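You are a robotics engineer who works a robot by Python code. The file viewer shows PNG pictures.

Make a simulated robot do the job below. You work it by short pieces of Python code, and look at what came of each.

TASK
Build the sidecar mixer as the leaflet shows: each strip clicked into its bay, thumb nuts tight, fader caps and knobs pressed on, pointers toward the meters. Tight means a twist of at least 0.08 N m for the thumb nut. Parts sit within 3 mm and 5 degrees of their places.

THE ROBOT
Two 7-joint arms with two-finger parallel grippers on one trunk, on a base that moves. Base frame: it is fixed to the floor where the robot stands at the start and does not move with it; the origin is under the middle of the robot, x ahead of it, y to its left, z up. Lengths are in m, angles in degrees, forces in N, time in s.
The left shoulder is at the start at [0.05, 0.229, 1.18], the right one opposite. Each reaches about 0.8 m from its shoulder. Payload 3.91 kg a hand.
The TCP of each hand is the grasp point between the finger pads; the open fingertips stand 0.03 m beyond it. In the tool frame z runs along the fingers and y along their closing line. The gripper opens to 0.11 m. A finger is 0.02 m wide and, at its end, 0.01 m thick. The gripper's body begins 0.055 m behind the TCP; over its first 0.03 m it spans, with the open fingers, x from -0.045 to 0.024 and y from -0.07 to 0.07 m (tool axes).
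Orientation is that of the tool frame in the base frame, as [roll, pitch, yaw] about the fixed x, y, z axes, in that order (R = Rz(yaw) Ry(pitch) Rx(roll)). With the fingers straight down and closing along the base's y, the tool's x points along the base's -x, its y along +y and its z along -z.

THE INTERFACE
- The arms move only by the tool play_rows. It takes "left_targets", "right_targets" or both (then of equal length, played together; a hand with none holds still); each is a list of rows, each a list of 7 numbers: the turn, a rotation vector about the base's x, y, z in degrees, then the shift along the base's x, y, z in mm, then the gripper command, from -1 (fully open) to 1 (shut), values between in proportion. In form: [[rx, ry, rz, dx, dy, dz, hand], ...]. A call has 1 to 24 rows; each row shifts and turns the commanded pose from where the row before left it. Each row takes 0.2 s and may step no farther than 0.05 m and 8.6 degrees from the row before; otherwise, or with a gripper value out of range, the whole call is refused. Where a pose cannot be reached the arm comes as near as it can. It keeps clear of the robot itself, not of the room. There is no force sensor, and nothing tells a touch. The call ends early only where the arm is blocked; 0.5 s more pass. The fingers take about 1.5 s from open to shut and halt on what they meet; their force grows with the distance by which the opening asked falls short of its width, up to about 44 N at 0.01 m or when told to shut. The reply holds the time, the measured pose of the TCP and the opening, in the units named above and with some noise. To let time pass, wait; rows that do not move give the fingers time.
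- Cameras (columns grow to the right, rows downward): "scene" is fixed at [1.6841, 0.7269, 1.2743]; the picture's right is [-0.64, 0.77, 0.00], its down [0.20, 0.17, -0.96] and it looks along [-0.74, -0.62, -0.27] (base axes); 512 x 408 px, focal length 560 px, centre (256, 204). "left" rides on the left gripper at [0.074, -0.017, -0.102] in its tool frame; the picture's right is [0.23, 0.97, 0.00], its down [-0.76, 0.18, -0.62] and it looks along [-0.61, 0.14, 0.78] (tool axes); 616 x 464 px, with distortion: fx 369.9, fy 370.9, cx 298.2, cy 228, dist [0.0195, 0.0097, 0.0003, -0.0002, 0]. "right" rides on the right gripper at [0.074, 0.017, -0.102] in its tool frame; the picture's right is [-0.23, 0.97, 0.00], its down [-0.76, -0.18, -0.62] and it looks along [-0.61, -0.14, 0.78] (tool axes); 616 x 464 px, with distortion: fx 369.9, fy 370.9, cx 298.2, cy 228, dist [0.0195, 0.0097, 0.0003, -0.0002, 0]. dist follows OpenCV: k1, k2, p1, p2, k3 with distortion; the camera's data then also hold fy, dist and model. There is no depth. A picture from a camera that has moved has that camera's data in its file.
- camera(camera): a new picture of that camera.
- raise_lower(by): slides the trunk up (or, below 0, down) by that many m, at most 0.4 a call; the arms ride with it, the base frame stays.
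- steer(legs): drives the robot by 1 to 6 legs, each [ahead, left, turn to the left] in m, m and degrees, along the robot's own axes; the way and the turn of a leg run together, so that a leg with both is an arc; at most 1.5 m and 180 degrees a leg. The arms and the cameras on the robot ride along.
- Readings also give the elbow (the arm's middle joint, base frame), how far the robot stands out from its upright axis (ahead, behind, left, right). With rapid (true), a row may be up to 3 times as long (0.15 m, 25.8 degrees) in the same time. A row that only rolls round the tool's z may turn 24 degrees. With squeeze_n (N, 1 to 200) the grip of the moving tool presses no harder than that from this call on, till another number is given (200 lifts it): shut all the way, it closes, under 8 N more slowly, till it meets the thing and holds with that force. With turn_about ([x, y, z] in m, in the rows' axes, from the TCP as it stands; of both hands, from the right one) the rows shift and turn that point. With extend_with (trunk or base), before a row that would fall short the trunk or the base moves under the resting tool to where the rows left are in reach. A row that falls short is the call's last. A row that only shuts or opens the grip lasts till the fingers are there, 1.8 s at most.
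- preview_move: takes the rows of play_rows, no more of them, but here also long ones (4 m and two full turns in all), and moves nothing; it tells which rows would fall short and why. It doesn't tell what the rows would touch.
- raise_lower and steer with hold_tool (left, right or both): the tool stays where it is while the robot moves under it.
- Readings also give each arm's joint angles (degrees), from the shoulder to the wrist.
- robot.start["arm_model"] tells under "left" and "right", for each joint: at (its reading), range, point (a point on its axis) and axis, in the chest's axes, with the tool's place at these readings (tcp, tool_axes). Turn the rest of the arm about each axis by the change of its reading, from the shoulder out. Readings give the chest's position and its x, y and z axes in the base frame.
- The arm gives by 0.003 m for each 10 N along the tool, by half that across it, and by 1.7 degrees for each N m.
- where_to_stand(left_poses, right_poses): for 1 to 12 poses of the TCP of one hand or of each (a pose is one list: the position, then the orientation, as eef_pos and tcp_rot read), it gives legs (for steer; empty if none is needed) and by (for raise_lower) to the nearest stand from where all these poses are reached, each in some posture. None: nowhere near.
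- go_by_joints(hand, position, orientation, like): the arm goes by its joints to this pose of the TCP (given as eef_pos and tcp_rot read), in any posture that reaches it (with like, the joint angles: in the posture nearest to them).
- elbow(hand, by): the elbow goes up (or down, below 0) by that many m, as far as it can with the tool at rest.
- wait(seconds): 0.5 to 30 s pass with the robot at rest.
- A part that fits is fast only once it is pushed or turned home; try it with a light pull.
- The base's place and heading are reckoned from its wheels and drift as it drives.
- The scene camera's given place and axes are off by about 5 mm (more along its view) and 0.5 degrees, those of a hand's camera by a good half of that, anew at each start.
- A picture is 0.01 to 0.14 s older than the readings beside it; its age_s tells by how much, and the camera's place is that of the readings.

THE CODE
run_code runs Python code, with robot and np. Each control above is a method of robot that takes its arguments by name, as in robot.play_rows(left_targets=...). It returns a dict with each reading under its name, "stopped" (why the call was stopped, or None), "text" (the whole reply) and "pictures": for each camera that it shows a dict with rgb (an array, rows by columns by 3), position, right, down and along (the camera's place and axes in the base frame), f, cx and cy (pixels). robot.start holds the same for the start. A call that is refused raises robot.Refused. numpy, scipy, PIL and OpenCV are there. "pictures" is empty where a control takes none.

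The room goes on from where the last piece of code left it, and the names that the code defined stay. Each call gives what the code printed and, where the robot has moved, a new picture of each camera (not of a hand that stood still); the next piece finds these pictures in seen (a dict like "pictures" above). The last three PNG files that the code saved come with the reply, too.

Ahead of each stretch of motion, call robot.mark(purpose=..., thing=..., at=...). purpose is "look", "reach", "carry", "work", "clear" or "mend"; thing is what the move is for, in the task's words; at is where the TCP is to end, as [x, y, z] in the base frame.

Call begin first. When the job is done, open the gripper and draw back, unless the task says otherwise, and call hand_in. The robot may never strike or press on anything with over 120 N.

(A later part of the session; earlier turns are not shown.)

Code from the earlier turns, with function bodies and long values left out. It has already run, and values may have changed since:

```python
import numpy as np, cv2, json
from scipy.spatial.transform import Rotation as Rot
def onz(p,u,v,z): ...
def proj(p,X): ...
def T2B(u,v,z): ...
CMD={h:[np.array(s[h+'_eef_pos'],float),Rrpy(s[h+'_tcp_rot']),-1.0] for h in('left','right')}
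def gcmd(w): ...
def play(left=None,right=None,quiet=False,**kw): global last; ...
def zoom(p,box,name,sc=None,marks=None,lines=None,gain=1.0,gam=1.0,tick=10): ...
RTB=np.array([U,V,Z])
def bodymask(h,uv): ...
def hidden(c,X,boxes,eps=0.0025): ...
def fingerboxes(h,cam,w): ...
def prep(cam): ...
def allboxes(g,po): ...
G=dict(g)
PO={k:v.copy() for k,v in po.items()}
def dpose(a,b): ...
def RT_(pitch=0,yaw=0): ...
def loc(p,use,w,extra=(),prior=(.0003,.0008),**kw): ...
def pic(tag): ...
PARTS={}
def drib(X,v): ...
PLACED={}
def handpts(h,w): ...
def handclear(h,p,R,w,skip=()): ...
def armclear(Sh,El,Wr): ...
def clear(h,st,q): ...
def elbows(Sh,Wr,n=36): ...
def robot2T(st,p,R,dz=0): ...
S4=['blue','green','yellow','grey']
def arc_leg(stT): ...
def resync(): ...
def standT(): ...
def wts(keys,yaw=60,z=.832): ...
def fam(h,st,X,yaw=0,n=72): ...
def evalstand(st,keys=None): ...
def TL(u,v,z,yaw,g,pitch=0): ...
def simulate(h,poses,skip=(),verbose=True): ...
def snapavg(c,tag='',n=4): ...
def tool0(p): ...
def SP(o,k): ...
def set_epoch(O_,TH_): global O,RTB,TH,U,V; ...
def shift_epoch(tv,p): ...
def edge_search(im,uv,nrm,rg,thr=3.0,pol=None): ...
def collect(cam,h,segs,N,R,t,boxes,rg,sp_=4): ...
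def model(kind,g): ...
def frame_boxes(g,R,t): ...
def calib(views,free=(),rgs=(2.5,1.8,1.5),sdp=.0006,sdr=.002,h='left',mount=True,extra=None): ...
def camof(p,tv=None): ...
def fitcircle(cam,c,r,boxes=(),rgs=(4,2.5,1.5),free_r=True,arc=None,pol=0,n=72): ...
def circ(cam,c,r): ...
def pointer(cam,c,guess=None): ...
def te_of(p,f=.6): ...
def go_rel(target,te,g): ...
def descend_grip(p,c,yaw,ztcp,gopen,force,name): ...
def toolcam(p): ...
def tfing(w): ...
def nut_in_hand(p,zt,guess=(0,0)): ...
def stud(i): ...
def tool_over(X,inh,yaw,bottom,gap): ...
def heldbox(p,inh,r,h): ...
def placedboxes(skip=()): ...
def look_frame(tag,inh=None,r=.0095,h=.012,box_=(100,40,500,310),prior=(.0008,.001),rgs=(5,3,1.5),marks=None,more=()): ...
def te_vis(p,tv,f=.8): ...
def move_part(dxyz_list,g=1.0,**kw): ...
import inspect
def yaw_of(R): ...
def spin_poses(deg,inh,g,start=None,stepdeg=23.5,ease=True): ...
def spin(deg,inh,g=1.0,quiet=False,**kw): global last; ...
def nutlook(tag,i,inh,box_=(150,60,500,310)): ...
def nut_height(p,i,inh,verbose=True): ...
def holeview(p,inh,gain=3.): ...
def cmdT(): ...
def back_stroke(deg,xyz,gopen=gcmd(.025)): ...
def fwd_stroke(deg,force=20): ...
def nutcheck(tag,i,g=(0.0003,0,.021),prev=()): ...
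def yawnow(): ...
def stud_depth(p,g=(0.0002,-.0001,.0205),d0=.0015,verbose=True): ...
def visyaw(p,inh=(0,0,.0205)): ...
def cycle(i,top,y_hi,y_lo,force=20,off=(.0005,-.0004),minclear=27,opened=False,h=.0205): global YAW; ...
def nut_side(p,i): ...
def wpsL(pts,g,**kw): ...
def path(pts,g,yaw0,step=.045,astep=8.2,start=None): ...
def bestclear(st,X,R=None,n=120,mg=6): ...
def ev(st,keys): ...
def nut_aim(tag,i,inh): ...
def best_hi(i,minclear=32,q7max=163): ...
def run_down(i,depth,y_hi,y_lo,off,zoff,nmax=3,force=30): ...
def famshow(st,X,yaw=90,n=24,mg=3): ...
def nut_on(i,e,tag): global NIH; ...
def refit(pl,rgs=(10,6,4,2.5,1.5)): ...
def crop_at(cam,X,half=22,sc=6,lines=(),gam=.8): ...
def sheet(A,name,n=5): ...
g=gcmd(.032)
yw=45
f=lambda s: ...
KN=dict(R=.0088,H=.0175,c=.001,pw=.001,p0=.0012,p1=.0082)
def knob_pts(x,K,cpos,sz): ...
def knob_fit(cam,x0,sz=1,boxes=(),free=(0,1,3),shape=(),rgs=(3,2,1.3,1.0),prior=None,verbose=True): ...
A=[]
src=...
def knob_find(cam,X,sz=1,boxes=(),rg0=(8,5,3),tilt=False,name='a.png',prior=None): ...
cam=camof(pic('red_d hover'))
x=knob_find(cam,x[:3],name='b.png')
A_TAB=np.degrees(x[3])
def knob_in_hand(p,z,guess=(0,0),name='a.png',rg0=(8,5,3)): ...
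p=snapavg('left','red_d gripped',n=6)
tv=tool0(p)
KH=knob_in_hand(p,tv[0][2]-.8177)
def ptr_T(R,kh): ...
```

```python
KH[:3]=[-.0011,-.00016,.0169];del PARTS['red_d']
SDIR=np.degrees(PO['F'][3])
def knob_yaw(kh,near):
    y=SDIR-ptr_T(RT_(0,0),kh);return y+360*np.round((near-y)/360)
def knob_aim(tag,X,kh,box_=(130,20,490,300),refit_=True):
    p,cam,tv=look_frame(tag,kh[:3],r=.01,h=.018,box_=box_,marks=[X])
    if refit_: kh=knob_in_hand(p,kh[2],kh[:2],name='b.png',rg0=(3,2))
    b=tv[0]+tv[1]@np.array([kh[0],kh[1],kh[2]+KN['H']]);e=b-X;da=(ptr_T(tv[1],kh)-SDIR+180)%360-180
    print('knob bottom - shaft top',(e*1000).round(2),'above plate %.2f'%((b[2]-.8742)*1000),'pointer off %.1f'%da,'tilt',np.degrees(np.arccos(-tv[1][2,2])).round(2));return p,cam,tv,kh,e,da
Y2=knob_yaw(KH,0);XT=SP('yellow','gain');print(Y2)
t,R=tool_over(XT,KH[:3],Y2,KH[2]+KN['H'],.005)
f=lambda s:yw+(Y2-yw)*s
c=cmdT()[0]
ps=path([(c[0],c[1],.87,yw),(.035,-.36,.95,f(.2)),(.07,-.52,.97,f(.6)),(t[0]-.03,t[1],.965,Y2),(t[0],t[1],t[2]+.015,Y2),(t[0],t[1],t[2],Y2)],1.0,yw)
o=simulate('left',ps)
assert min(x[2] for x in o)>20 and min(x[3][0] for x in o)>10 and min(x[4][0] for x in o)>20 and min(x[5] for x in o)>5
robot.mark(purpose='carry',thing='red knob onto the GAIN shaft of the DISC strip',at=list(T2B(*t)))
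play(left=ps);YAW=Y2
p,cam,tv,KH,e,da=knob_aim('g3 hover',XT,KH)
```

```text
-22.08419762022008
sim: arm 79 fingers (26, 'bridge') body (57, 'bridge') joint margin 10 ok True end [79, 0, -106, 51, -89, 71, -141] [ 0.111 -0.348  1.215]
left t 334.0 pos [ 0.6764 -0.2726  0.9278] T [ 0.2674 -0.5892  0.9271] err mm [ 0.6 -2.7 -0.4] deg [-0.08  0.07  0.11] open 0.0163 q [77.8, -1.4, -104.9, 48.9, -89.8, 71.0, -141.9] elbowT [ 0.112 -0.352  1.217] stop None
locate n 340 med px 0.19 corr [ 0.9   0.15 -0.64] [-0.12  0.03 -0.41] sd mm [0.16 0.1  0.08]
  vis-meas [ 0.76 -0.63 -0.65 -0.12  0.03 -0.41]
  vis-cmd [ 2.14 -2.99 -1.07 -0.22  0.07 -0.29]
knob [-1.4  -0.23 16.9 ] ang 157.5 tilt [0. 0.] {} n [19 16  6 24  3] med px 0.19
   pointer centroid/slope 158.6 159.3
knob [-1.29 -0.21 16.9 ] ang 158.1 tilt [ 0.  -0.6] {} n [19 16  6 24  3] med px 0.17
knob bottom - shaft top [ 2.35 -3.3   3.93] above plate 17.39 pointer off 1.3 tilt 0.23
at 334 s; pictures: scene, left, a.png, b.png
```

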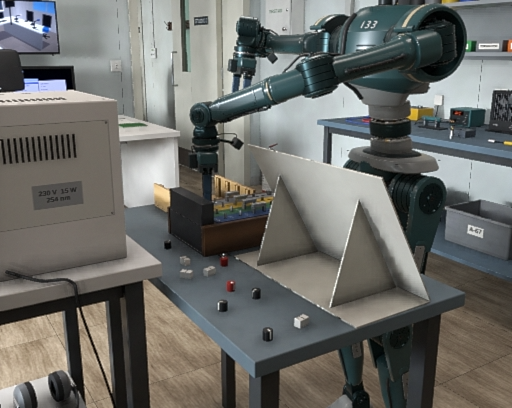

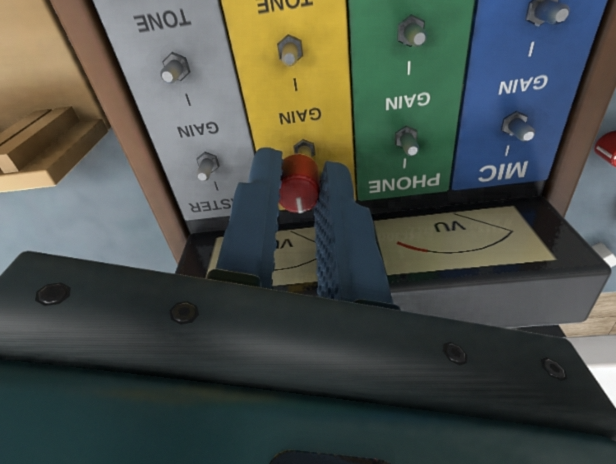

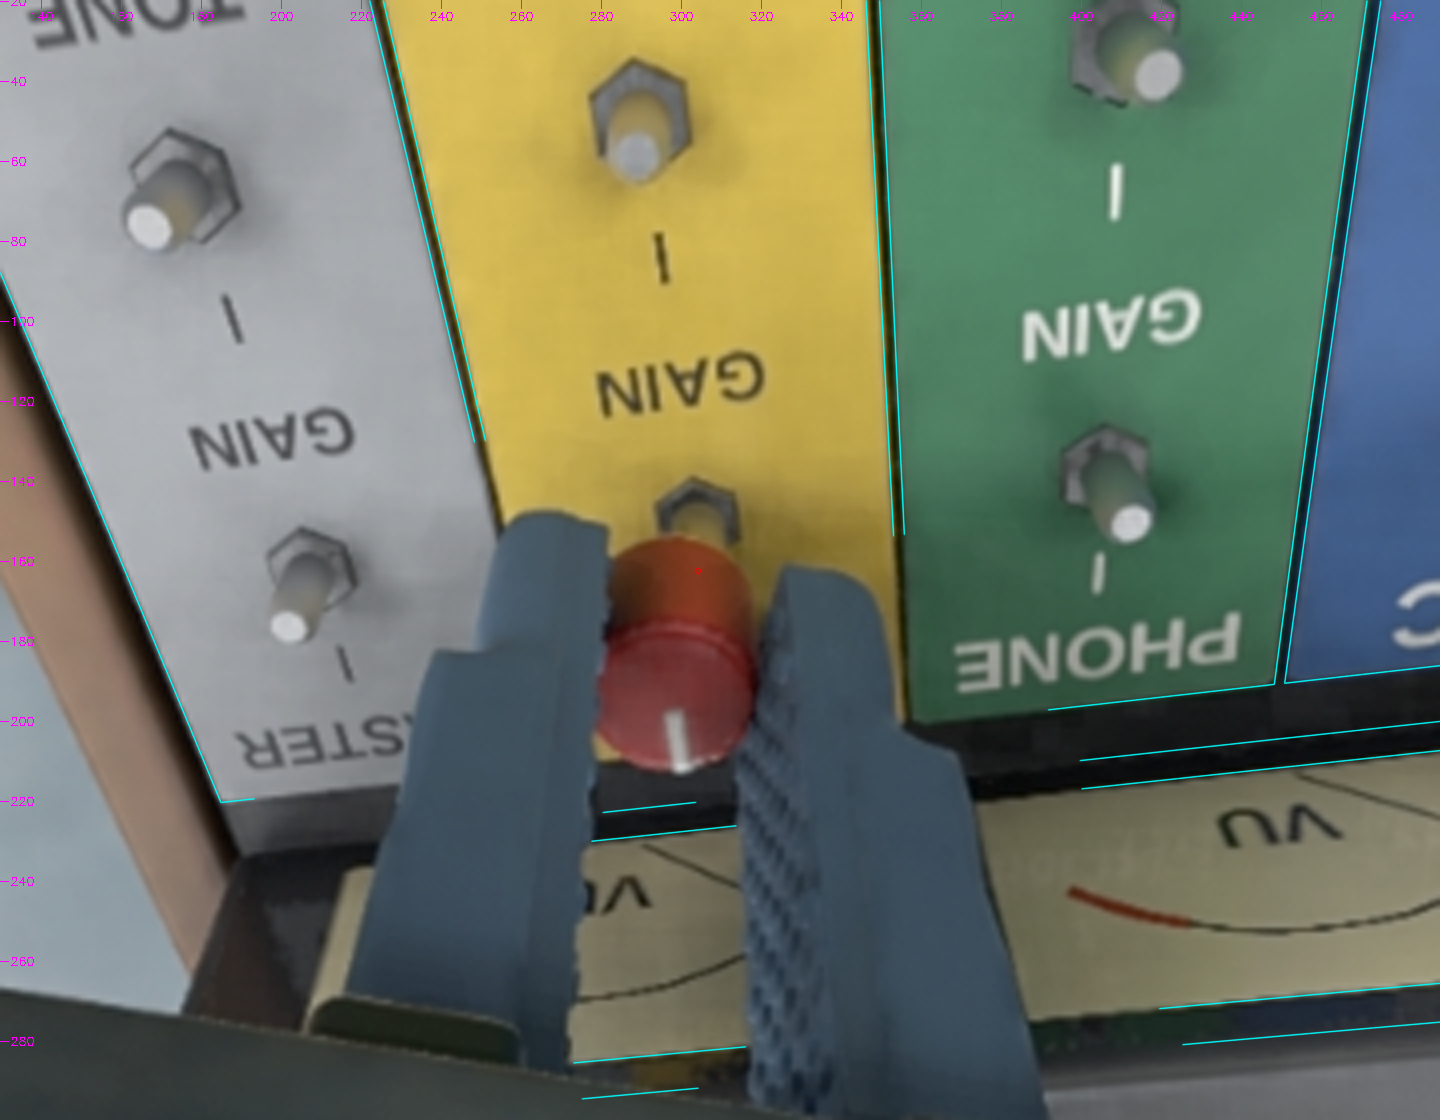

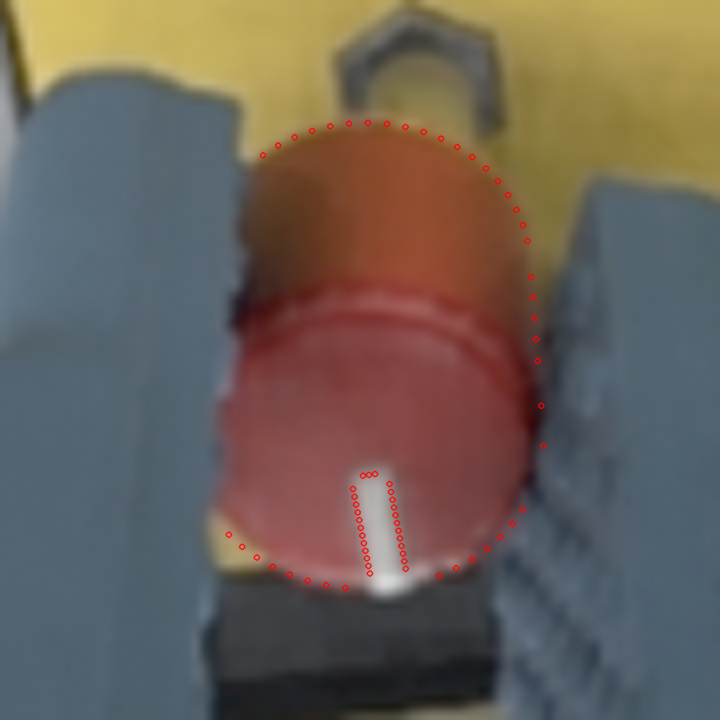

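```python
def shaft_check(p,cam,skip=()):
    out=[];bx=fingerboxes('left',cam,p['w']+.002)+list(p['occ'])+allboxes(G,PO)
    prep(cam);cam['cam']='left'
    for i,s in enumerate(S4):
        for k,n in(('gain','red'),('tone','bla')):
            X=SP(s,k);uv=proj(cam,X)
            if '%s%d'%(n,i+1) in PLACED or not(8<uv[0,0]<608 and uv[0,1]>8 and bodymask('left',uv+[0,6])[0]) or hidden(cam['position'],X[None]+[0,0,.001],bx,eps=.003)[0]: continue
            try: c,r,n_,e=fitcircle(cam,X,.002,rgs=(2,1.5,1),free_r=True,pol=1,n=24)
            except Exception: continue
            if n_>=18 and abs(r-.002)<.0004: out.append((s,k,((c-X)[:2]*1000).round(2).tolist(),round(r*1000,2)))
    print('tips seen - model',out);return out
shaft_check(p,cam)
def adjust(d,dyaw=0,g=1.0,steps=None,**kw):
    p0,R0,_=CMD['left'];R1=Rot.from_euler('z',dyaw,degrees=True)*R0
    play(left=[(p0+RTB.T@np.array(x),R1,g) for x in (steps or [d])],**kw)
adjust([-.0019,.0028,-.002],dyaw=-.6)
p,cam,tv,KH,e,da=knob_aim('g3 tip',XT,KH);shaft_check(p,cam);
```

```text
tips seen - model [('blue', 'gain', [0.76, 0.52], np.float64(1.87)), ('blue', 'tone', [0.28, 0.6], np.float64(1.88)), ('green', 'gain', [0.81, 0.19], np.float64(1.91)), ('green', 'tone', [0.27, 0.27], np.float64(1.88)), ('yellow', 'tone', [0.35, -0.09], np.float64(1.92)), ('grey', 'gain', [0.75, -0.3], np.float64(1.81)), ('grey', 'tone', [0.28, -0.23], np.float64(1.85))]
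left t 334.7 pos [ 0.6748 -0.2682  0.9261] T [ 0.2644 -0.5856  0.9254] err mm [-0.1 -1.5 -0.1] deg [0.   0.   0.21] open 0.0163 q [77.9, -0.3, -105.2, 50.8, -90.1, 70.7, -141.4] elbowT [ 0.109 -0.347  1.215] stop None
locate n 325 med px 0.18 corr [ 1.03 -0.03 -0.63] [-0.17  0.04 -0.39] sd mm [0.16 0.1  0.08]
  vis-meas [ 0.88 -0.89 -0.63 -0.17  0.04 -0.39]
  vis-cmd [ 1.23 -2.39 -0.76 -0.17  0.04 -0.18]
knob [-1.34 -0.23 16.9 ] ang 157.6 tilt [0. 0.] {} n [19 14  5 24  3] med px 0.25
   pointer centroid/slope 158.7 159.5
knob [-1.3  -0.23 16.9 ] ang 157.6 tilt [-0.1 -0.3] {} n [19 14  5 24  3] med px 0.23
knob bottom - shaft top [-0.5   0.13  2.25] above plate 15.71 pointer off 0.7 tilt 0.18
tips seen - model [('blue', 'gain', [0.8, 0.52], np.float64(1.9)), ('blue', 'tone', [0.26, 0.52], np.float64(1.91)), ('green', 'gain', [0.82, 0.18], np.float64(1.9)), ('green', 'tone', [0.25, 0.22], np.float64(1.87)), ('yellow', 'tone', [0.3, -0.1], np.float64(1.87)), ('grey', 'gain', [0.72, -0.27], np.float64(1.84)), ('grey', 'tone', [0.23, -0.2], np.float64(1.84))]
at 335 s; pictures: scene, left, a.png, b.png
```

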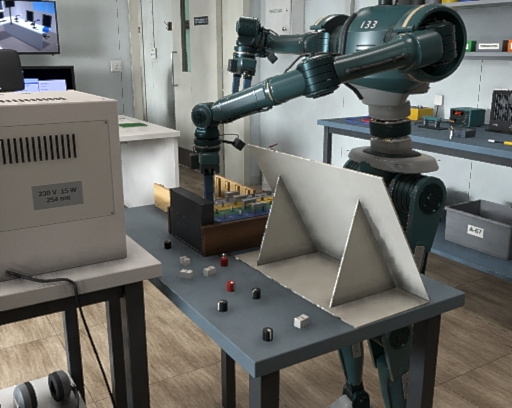

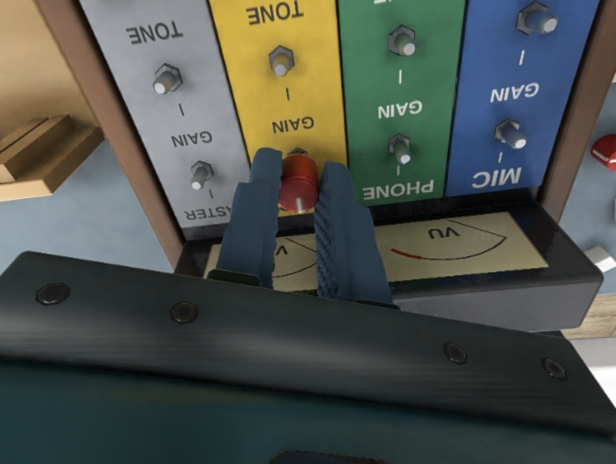

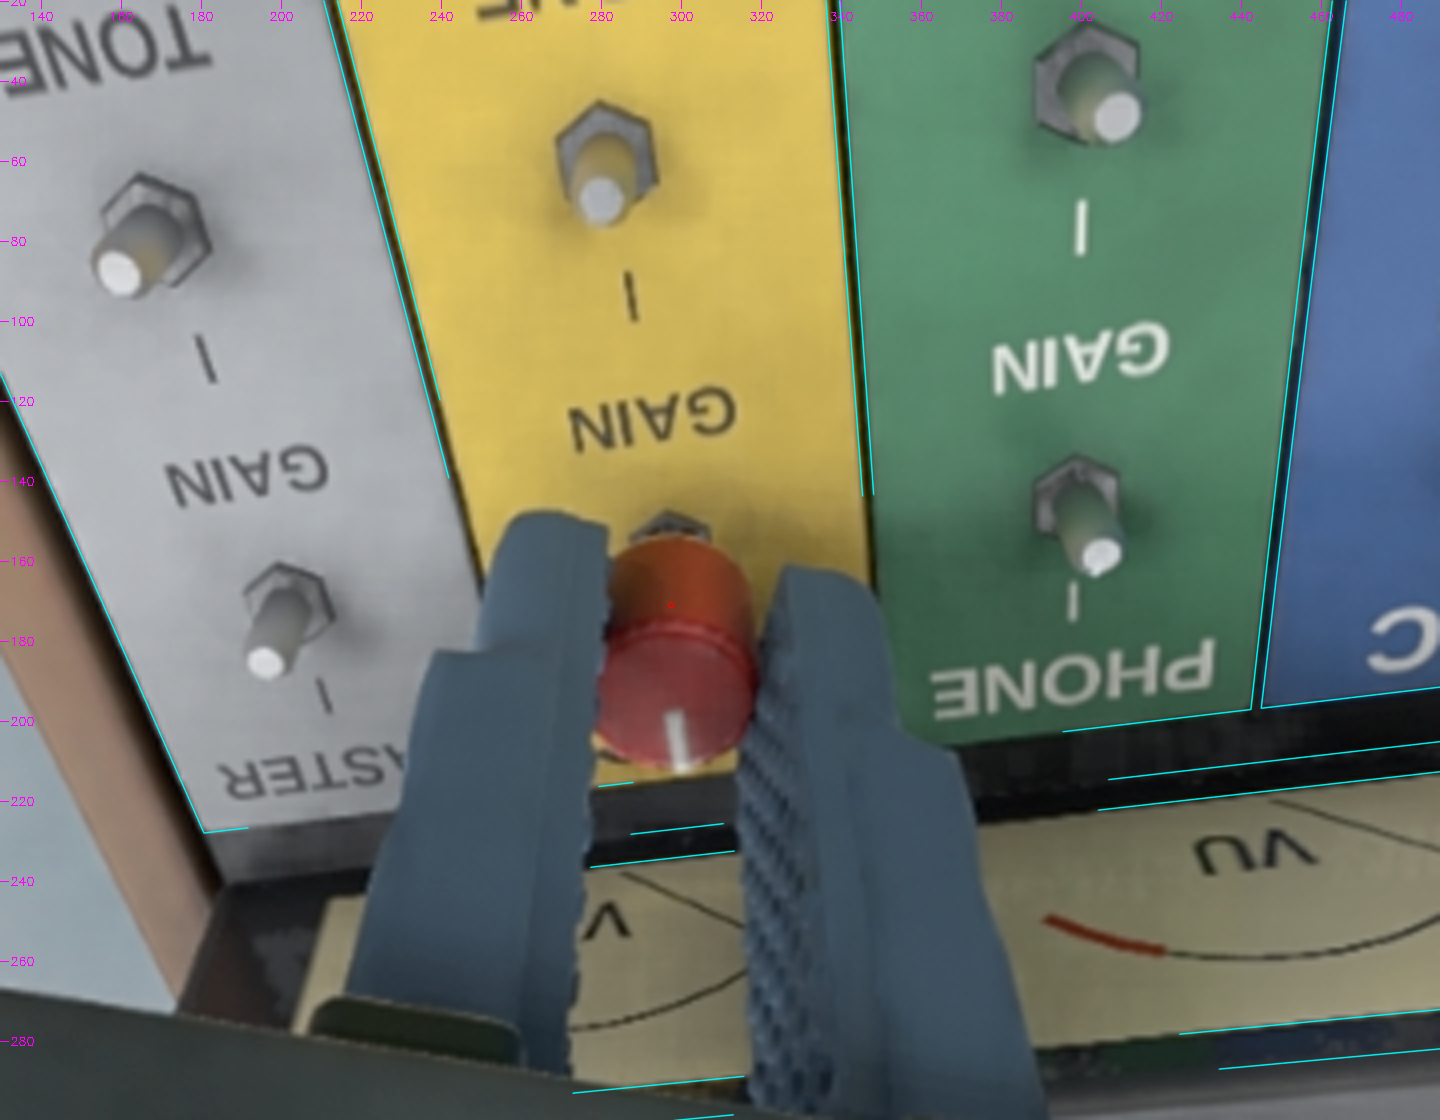

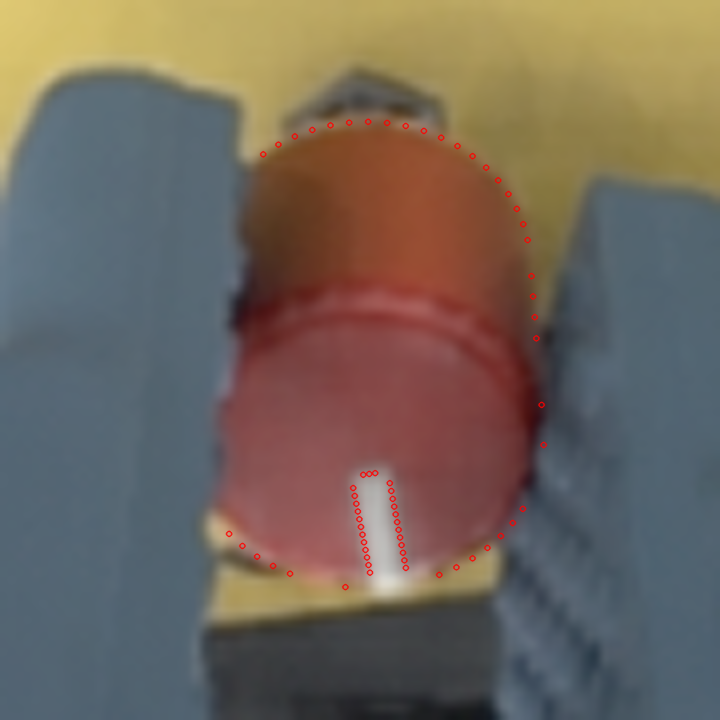

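```python
G['t2']+=.0003;G['t1']+=.0001;G['tz']=.0141;XT=SP('yellow','gain')
adjust(None,steps=[(.0009,-.0001,-.0005),(.0009,-.0001,-.0055)])
p,cam,tv,KH,e,da=knob_aim('g3 on',XT,KH);shaft_check(p,cam);
```

```text
left t 335.5 pos [ 0.6757 -0.2684  0.9212] T [ 0.2653 -0.5855  0.9205] err mm [-0.1 -1.4  0.5] deg [-0.42 -0.03  0.11] open 0.0163 q [77.4, -0.2, -105.3, 50.5, -90.3, 70.0, -141.7] elbowT [ 0.109 -0.347  1.214] stop None
locate n 325 med px 0.20 corr [ 0.54 -0.05 -0.09] [-0.13  0.03 -0.33] sd mm [0.15 0.12 0.09]
  vis-meas [ 0.4  -0.73 -0.11 -0.13  0.03 -0.33]
  vis-cmd [ 0.77 -2.04  0.37 -0.52 -0.13 -0.22]
knob [-1.05 -0.09 16.9 ] ang 161.9 tilt [0. 0.] {} n [19 13  5 24  3] med px 0.31
   pointer centroid/slope 161.9 159.8
knob [-1.13 -0.16 16.9 ] ang 160.9 tilt [-0.9 -0. ] {} n [20 14  3 24  3] med px 0.30
knob bottom - shaft top [-0.48  0.42 -2.79] above plate 11.34 pointer off -3.6 tilt 0.53
tips seen - model [('blue', 'gain', [0.11, 0.13], np.float64(1.88)), ('blue', 'tone', [-0.02, 0.12], np.float64(1.92)), ('green', 'gain', [0.13, 0.02], np.float64(1.89)), ('green', 'tone', [-0.06, 0.07], np.float64(1.87)), ('yellow', 'tone', [-0.06, -0.09], np.float64(1.91)), ('grey', 'gain', [0.04, -0.01], np.float64(1.86)), ('grey', 'tone', [-0.07, 0.07], np.float64(1.85))]
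at 335 s; pictures: scene, left, a.png, b.png
```

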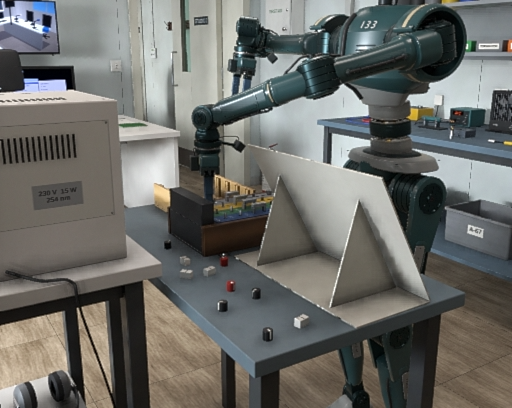

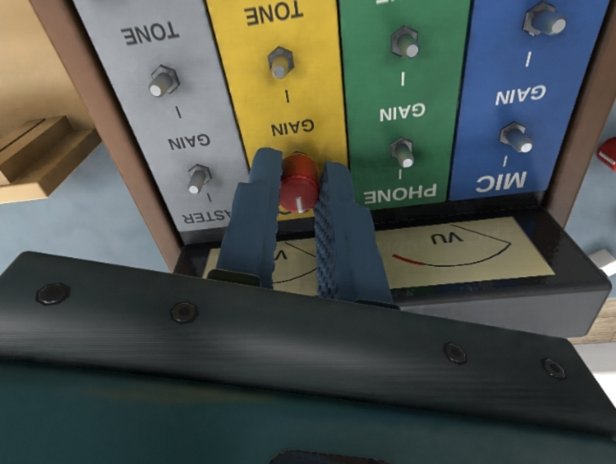

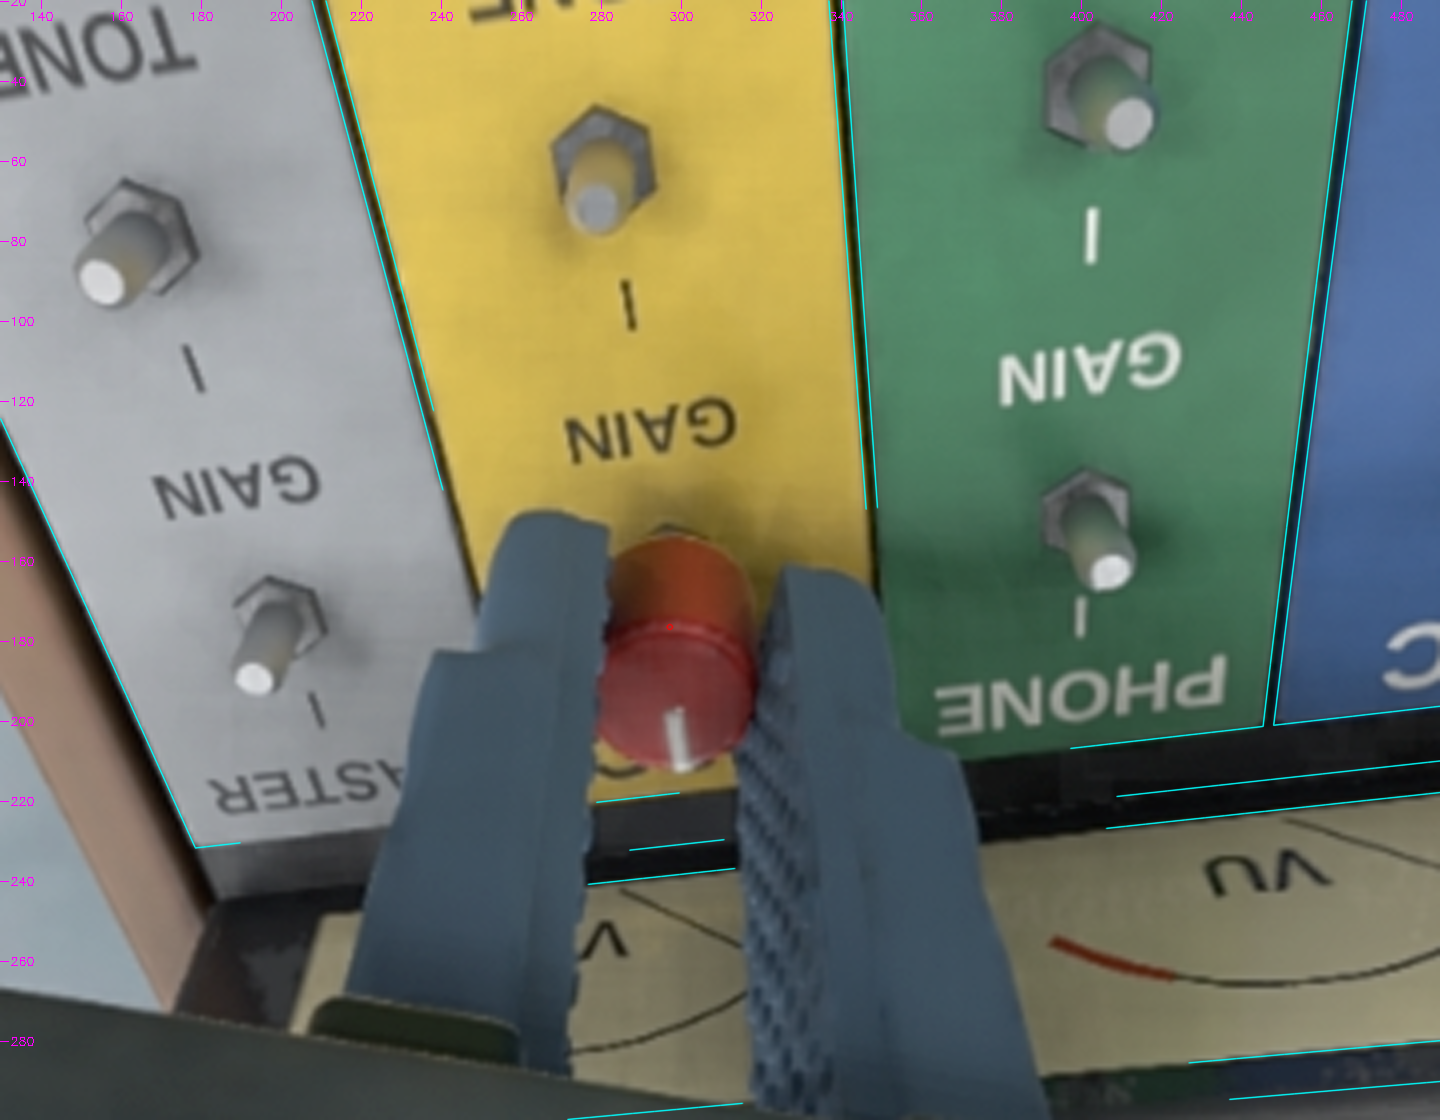

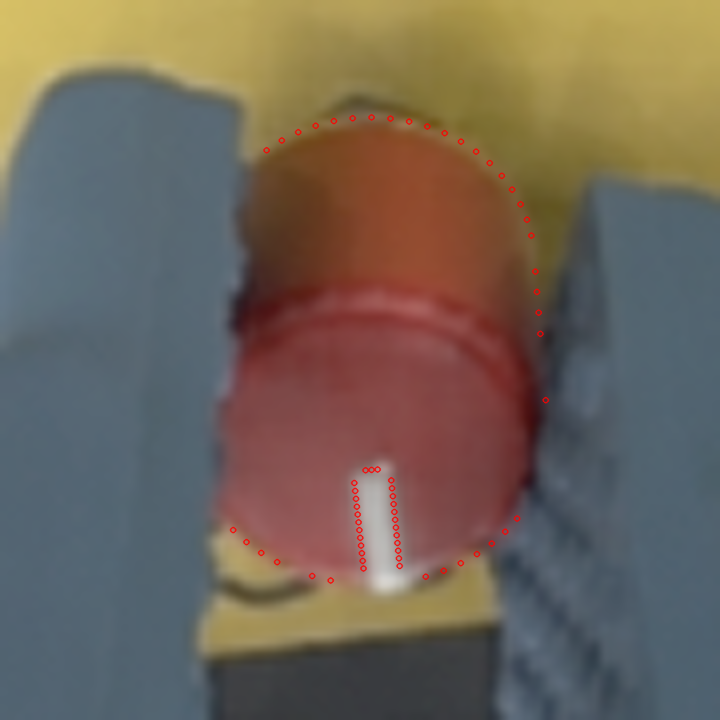

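```python
KH=np.array([-.0013,-.0002,.0169,np.radians(159.3),0,0])
def knob_state(tag,X,kh):
    """height of the knob from its line of sight and the shaft's axis"""
    p=snapavg('left',tag,n=6);p['occ']=heldbox(p,kh[:3],.01,.018)+placedboxes()
    cam,tv=loc(p,['F']+S4,p['w'],extra=p['occ'],prior=(.0008,.001),rgs=(5,3,1.5),verbose=False)
    tc=toolcam(p);x,K,uv=knob_fit(tc,kh,-1,tfing(p['w']),free=(0,1),rgs=(4,2.5,1.5),verbose=False,noptr=True)
    a=pointer(tc,x[:3])[1];x[3]=np.radians(a)
    W=tv[0]+tv[1]@x[:3];o=cam['position'];d=W-o;t=((X-o)[:2]@d[:2])/(d[:2]@d[:2]);Y=o+t*d;ih=tv[1].T@(Y-tv[0])
    print(tag,'bottom above plate %.2f'%((Y[2]-KN['H']-.8742)*1000),'miss %.2f'%(np.cross(d[:2]/np.linalg.norm(d[:2]),(Y-X)[:2])*1000),'in hand',(ih*1000).round(2),'seen at',(x[:2]*1000).round(2),'tcp %.2f'%((tv[0][2]-.8742)*1000),'ptr %.1f'%((ptr_T(tv[1],x)-SDIR+180)%360-180),'vis-cmd',dpose(tv,p['cmdT']),'open',p['w'])
    zoom(cam,(240,125,360,235),'a.png',sc=7,gam=.7,tick=0)
    return p,cam,tv,Y,ih
robot.mark(purpose='work',thing='press the red knob onto the GAIN shaft of the DISC strip',at=list(T2B(*XT[:2],.911)))
knob_state('g3 on',XT,KH)
adjust([.0003,-.0002,-.006],dyaw=.6)
p,cam,tv,Y,ih=knob_state('g3 p1',XT,KH)
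```

```text
g3 on bottom above plate 10.65 miss 0.50 in hand [-1.64  0.06 17.59] seen at [-1.21 -0.04] tcp 46.23 ptr -1.3 vis-cmd [ 0.77 -2.04  0.37 -0.52 -0.13 -0.21] open 0.0163
left t 336.3 pos [ 0.6755 -0.268   0.9146] T [ 0.265  -0.5852  0.9139] err mm [-0.5 -0.7 -0.1] deg [-0.49 -0.11 -0.09] open 0.0163 q [76.7, -0.5, -105.4, 49.7, -90.5, 69.3, -141.6] elbowT [ 0.11  -0.346  1.208] stop None
g3 p1 bottom above plate 3.67 miss 0.71 in hand [-1.88  0.21 17.86] seen at [-1.27  0.07] tcp 39.53 ptr -1.1 vis-cmd [ 0.2  -1.65 -0.33 -0.61 -0.21 -0.42] open 0.0163
at 336 s; pictures: scene, left, a.png
```

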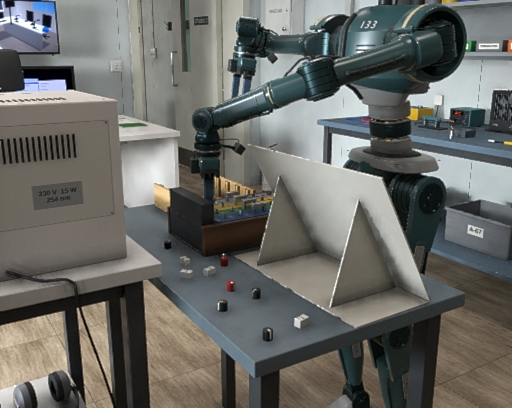

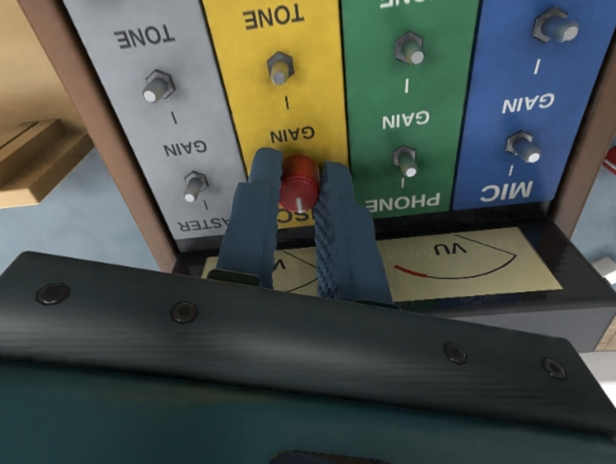

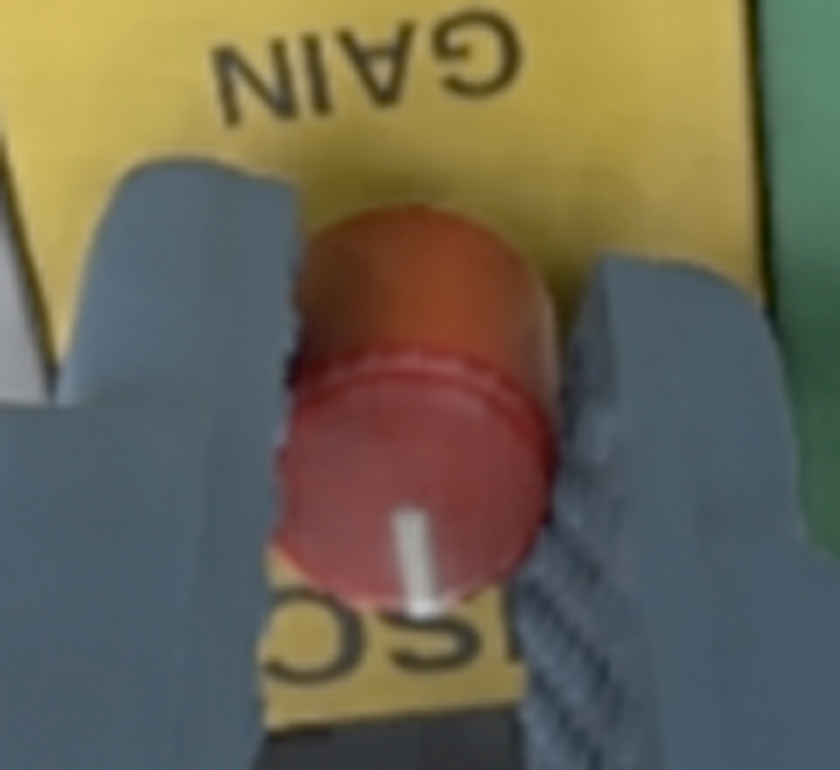

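```python
adjust([.0003,-.0004,-.006])
p,cam,tv,Y,ih=knob_state('g3 p2',XT,KH)
```

```text
left t 336.8 pos [ 0.6756 -0.2679  0.914 ] T [ 0.2651 -0.585   0.9133] err mm [-0.5 -0.1  5.3] deg [-0.63 -0.12  0.01] open 0.0163 q [76.3, -1.0, -105.4, 48.7, -90.5, 69.2, -142.1] elbowT [ 0.107 -0.349  1.208] stop None
g3 p2 bottom above plate 2.50 miss 0.35 in hand [-1.5   0.09 17.46] seen at [-1.14  0.  ] tcp 37.95 ptr -1.0 vis-cmd [ 0.27 -1.63  4.09 -0.67 -0.11 -0.34] open 0.0163
at 337 s; pictures: scene, a.png
```

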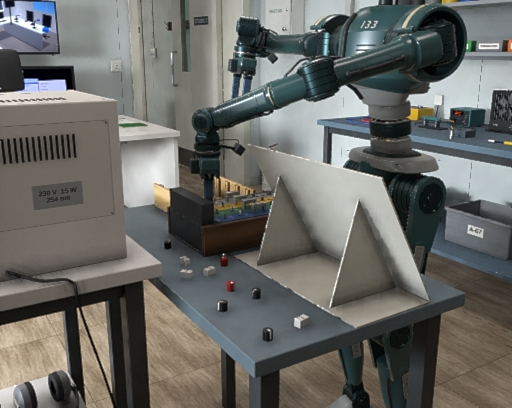

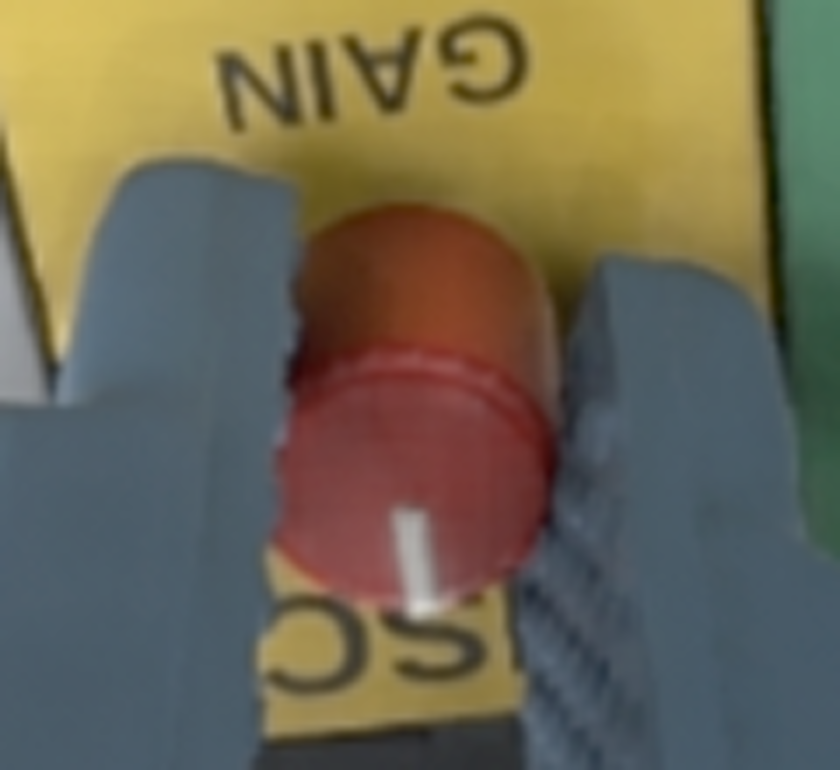

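```python
adjust([0,0,-.0055])
p,cam,tv,Y,ih=knob_state('g3 p3',XT,KH)
```

```text
left t 337.3 pos [ 0.6755 -0.2678  0.914 ] T [ 0.265  -0.585   0.9133] err mm [-0.6  0.  10.8] deg [-0.55 -0.18  0.01] open 0.0163 q [76.2, -1.0, -105.4, 48.6, -90.6, 69.1, -142.0] elbowT [ 0.106 -0.354  1.205] stop None
g3 p3 bottom above plate 2.43 miss 0.38 in hand [-1.48  0.1  17.5 ] seen at [-1.1   0.01] tcp 37.91 ptr -0.9 vis-cmd [ 0.23 -1.61  9.55 -0.71 -0.31 -0.2 ] open 0.0163
at 337 s; pictures: scene, a.png
```

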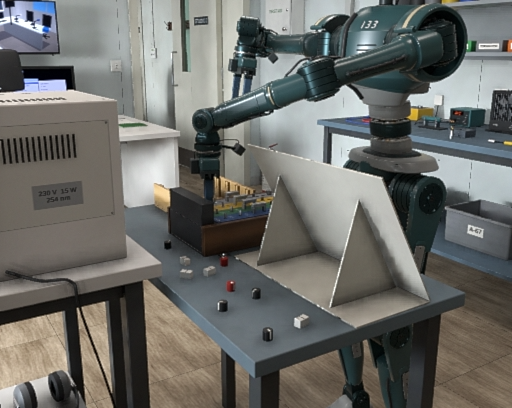

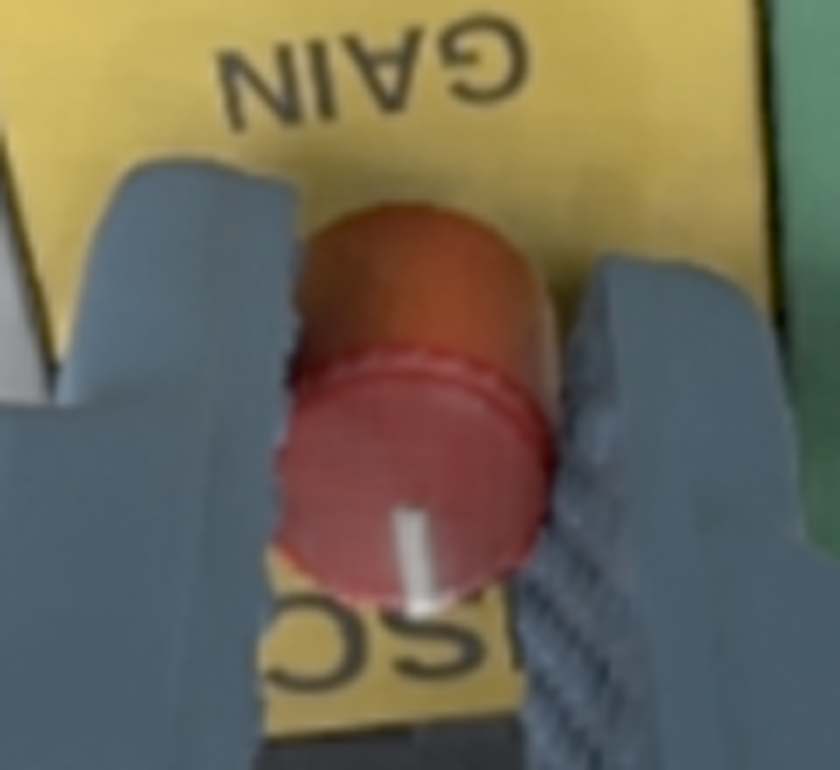

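```python
adjust([0,0,.0095+.0012])
p,cam,tv,Y,ih=knob_state('g3 pull',XT,KH)
```

```text
left t 337.8 pos [ 0.6756 -0.2679  0.9141] T [ 0.2651 -0.585   0.9134] err mm [-0.5 -0.1  0.2] deg [-0.35 -0.1   0.01] open 0.0163 q [76.5, -0.7, -105.4, 49.3, -90.6, 69.3, -141.7] elbowT [ 0.108 -0.349  1.206] stop None
g3 pull bottom above plate 2.56 miss 0.35 in hand [-1.48  0.1  17.48] seen at [-1.11  0.02] tcp 38.03 ptr -1.1 vis-cmd [ 0.27 -1.68 -1.03 -0.58 -0.14 -0.31] open 0.0163
at 338 s; pictures: scene, a.png
```

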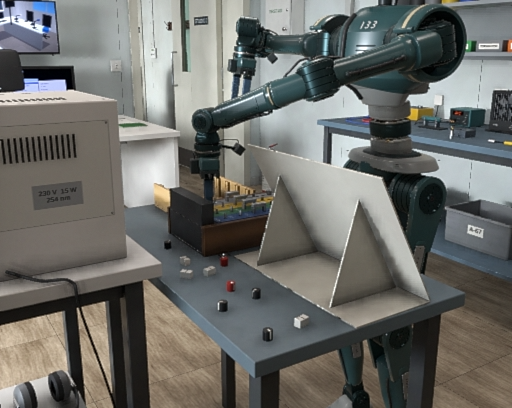

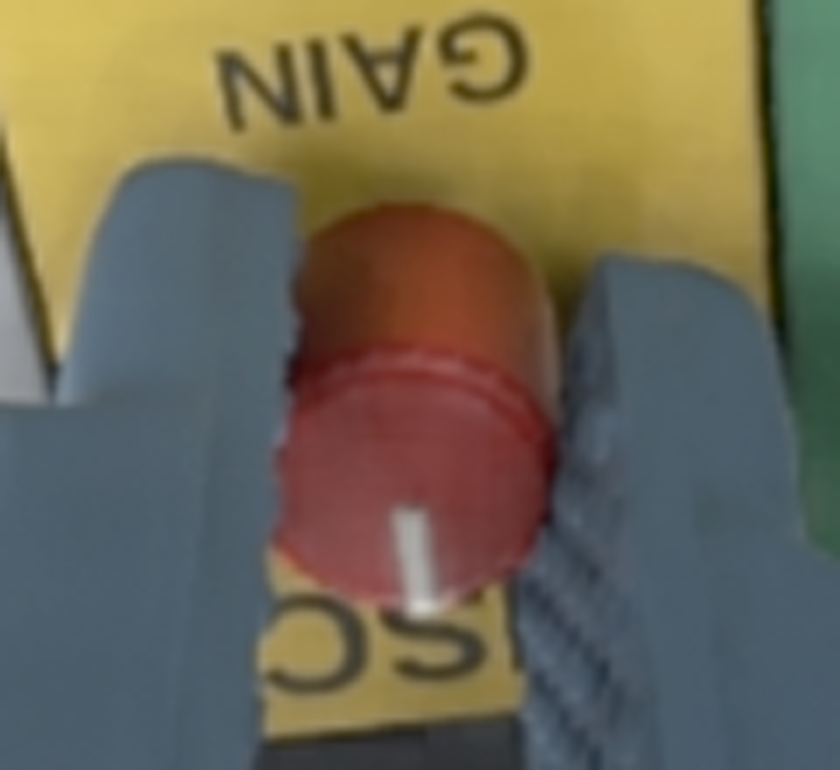

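```python
adjust([0,0,.0015])
p,cam,tv,Y,ih=knob_state('g3 pull2',XT,KH)
```

```text
left t 338.3 pos [ 0.6756 -0.2679  0.9141] T [ 0.2651 -0.585   0.9134] err mm [-0.5 -0.1 -1.3] deg [-0.35 -0.1  -0.09] open 0.0163 q [76.5, -0.7, -105.4, 49.4, -90.6, 69.3, -141.7] elbowT [ 0.108 -0.349  1.206] stop None
g3 pull2 bottom above plate 2.57 miss 0.31 in hand [-1.51  0.07 17.5 ] seen at [-1.13 -0.02] tcp 38.05 ptr -1.5 vis-cmd [ 0.26 -1.66 -2.51 -0.61 -0.13 -0.38] open 0.0163
at 338 s; pictures: scene, a.png
```

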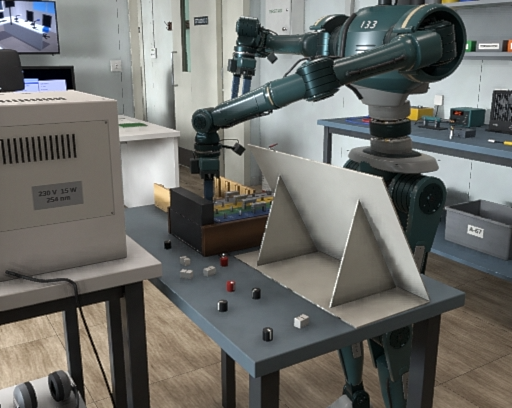

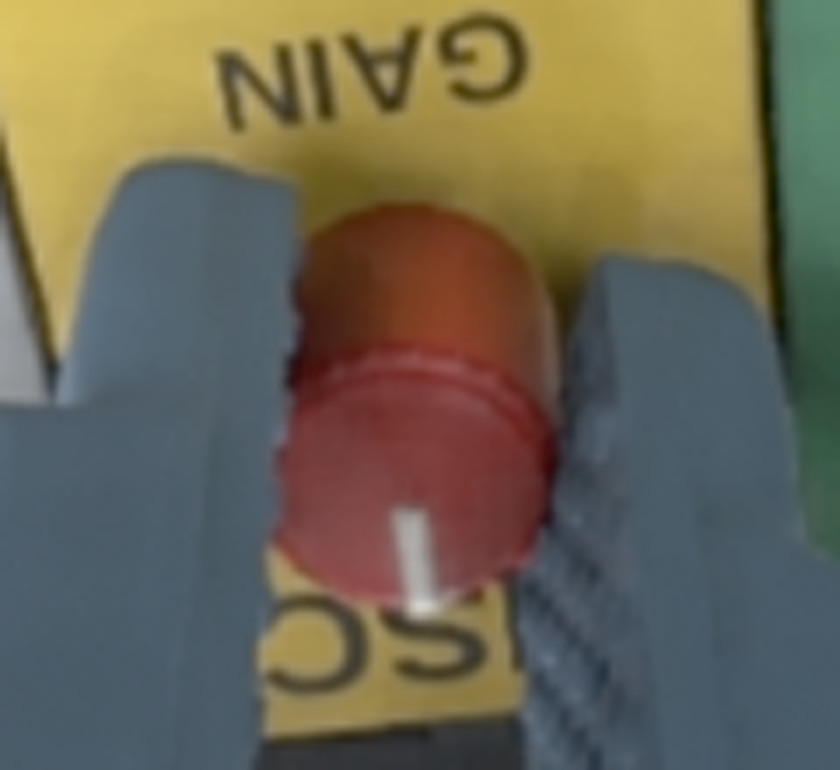

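```python
def release_look(name,X,kh,w=.03):
    p0,R0,_=CMD['left'];play(left=[(p0,R0,gcmd(w))],quiet=True)
    p=snapavg('left',name+' set',n=6);p['occ']=heldbox(p,kh[:3],.01,.018)+placedboxes()
    cam,tv=loc(p,['F']+S4,p['w'],extra=p['occ'],prior=(.0008,.001),rgs=(5,3,1.5),verbose=False);cam['cam']='left';prep(cam)
    top=np.r_[X[:2],.8742+.0025+KN['H']]
    x=knob_find(cam,top,boxes=fingerboxes('left',cam,p['w']),rg0=(4,2.5),tilt=True,name='b.png')
    print(name,'off axis',((x[:2]-X[:2])*1000).round(2),'pointer off %.1f'%(pointer(cam,x[:3])[1]-SDIR));PLACED[name]=top
robot.mark(purpose='clear',thing='red knob on the DISC strip',at=list(T2B(*XT[:2],.955)))
release_look('red3',XT,KH)
YAW=yaw_of(cmdT()[1]);c=PARTS['red_c']
cm=camof(pic('n1_3'));x=knob_find(cm,onz(cm,560.5,295.5,.8177),name=None);PARTS['red_c']=c=x[:3]
g=gcmd(.032);yw=10;f=lambda s:YAW+(yw-YAW)*s;t=cmdT()[0]
ps=path([(t[0],t[1],.945,YAW),(.22,-.58,.965,f(.1)),(.07,-.52,.97,f(.5)),(.04,-.33,.945,f(.9)),(c[0],c[1]-.01,.905,yw),(c[0],c[1],.872,yw)],g,YAW)
o=simulate('left',ps,skip=('red3',))
assert min(x[2] for x in o)>20 and min(x[3][0] for x in o)>10 and min(x[4][0] for x in o)>20 and min(x[5] for x in o)>3
robot.mark(purpose='reach',thing='second red knob',at=list(T2B(c[0],c[1],.835)))
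play(left=ps);YAW=yw
p=snapavg('left','red_c hover',n=6);cam=camof(p)
x=knob_find(cam,c,boxes=fingerboxes('left',cam,p['w']),rg0=(10,6,3))
```

```text
knob [ 267.34 -587.4   894.7 ] ang -1.8 tilt [0. 0.] {} n [25 25 13 24  3] med px 0.15
   pointer centroid/slope -2.0 -1.6
knob [ 267.51 -587.48  894.7 ] ang -1.0 tilt [0.4 0.8] {} n [25 25 13 24  3] med px 0.12
red3 off axis [0.11 0.04] pointer off -0.5
knob [  49.53 -235.73  817.7 ] ang -166.0 tilt [0. 0.] {} n [21 29 13 24  3] med px 0.22
   pointer centroid/slope -163.8 -159.7
sim: arm 83 fingers (21, 'bridge') body (58, 'leaflet') joint margin 11 ok True end [82, 70, -132, 123, -125, 53, -95] [-0.026 -0.016  1.253]
left t 342.2 pos [0.5817 0.1316 0.8709] T [ 0.0479 -0.2368  0.8702] err mm [-1.9 -0.5 -1.8] deg [ 0.03  0.2  -0.37] open 0.0318 q [75.7, 71.1, -124.8, 122.9, -125.4, 54.3, -96.9] elbowT [-0.033 -0.013  1.241] stop None
knob [  46.93 -234.94  817.7 ] ang -159.1 tilt [0. 0.] {} n [21 29 14 24  3] med px 0.10
   pointer centroid/slope -158.6 -160.5
at 342 s; pictures: scene, left, b.png, a.png
```

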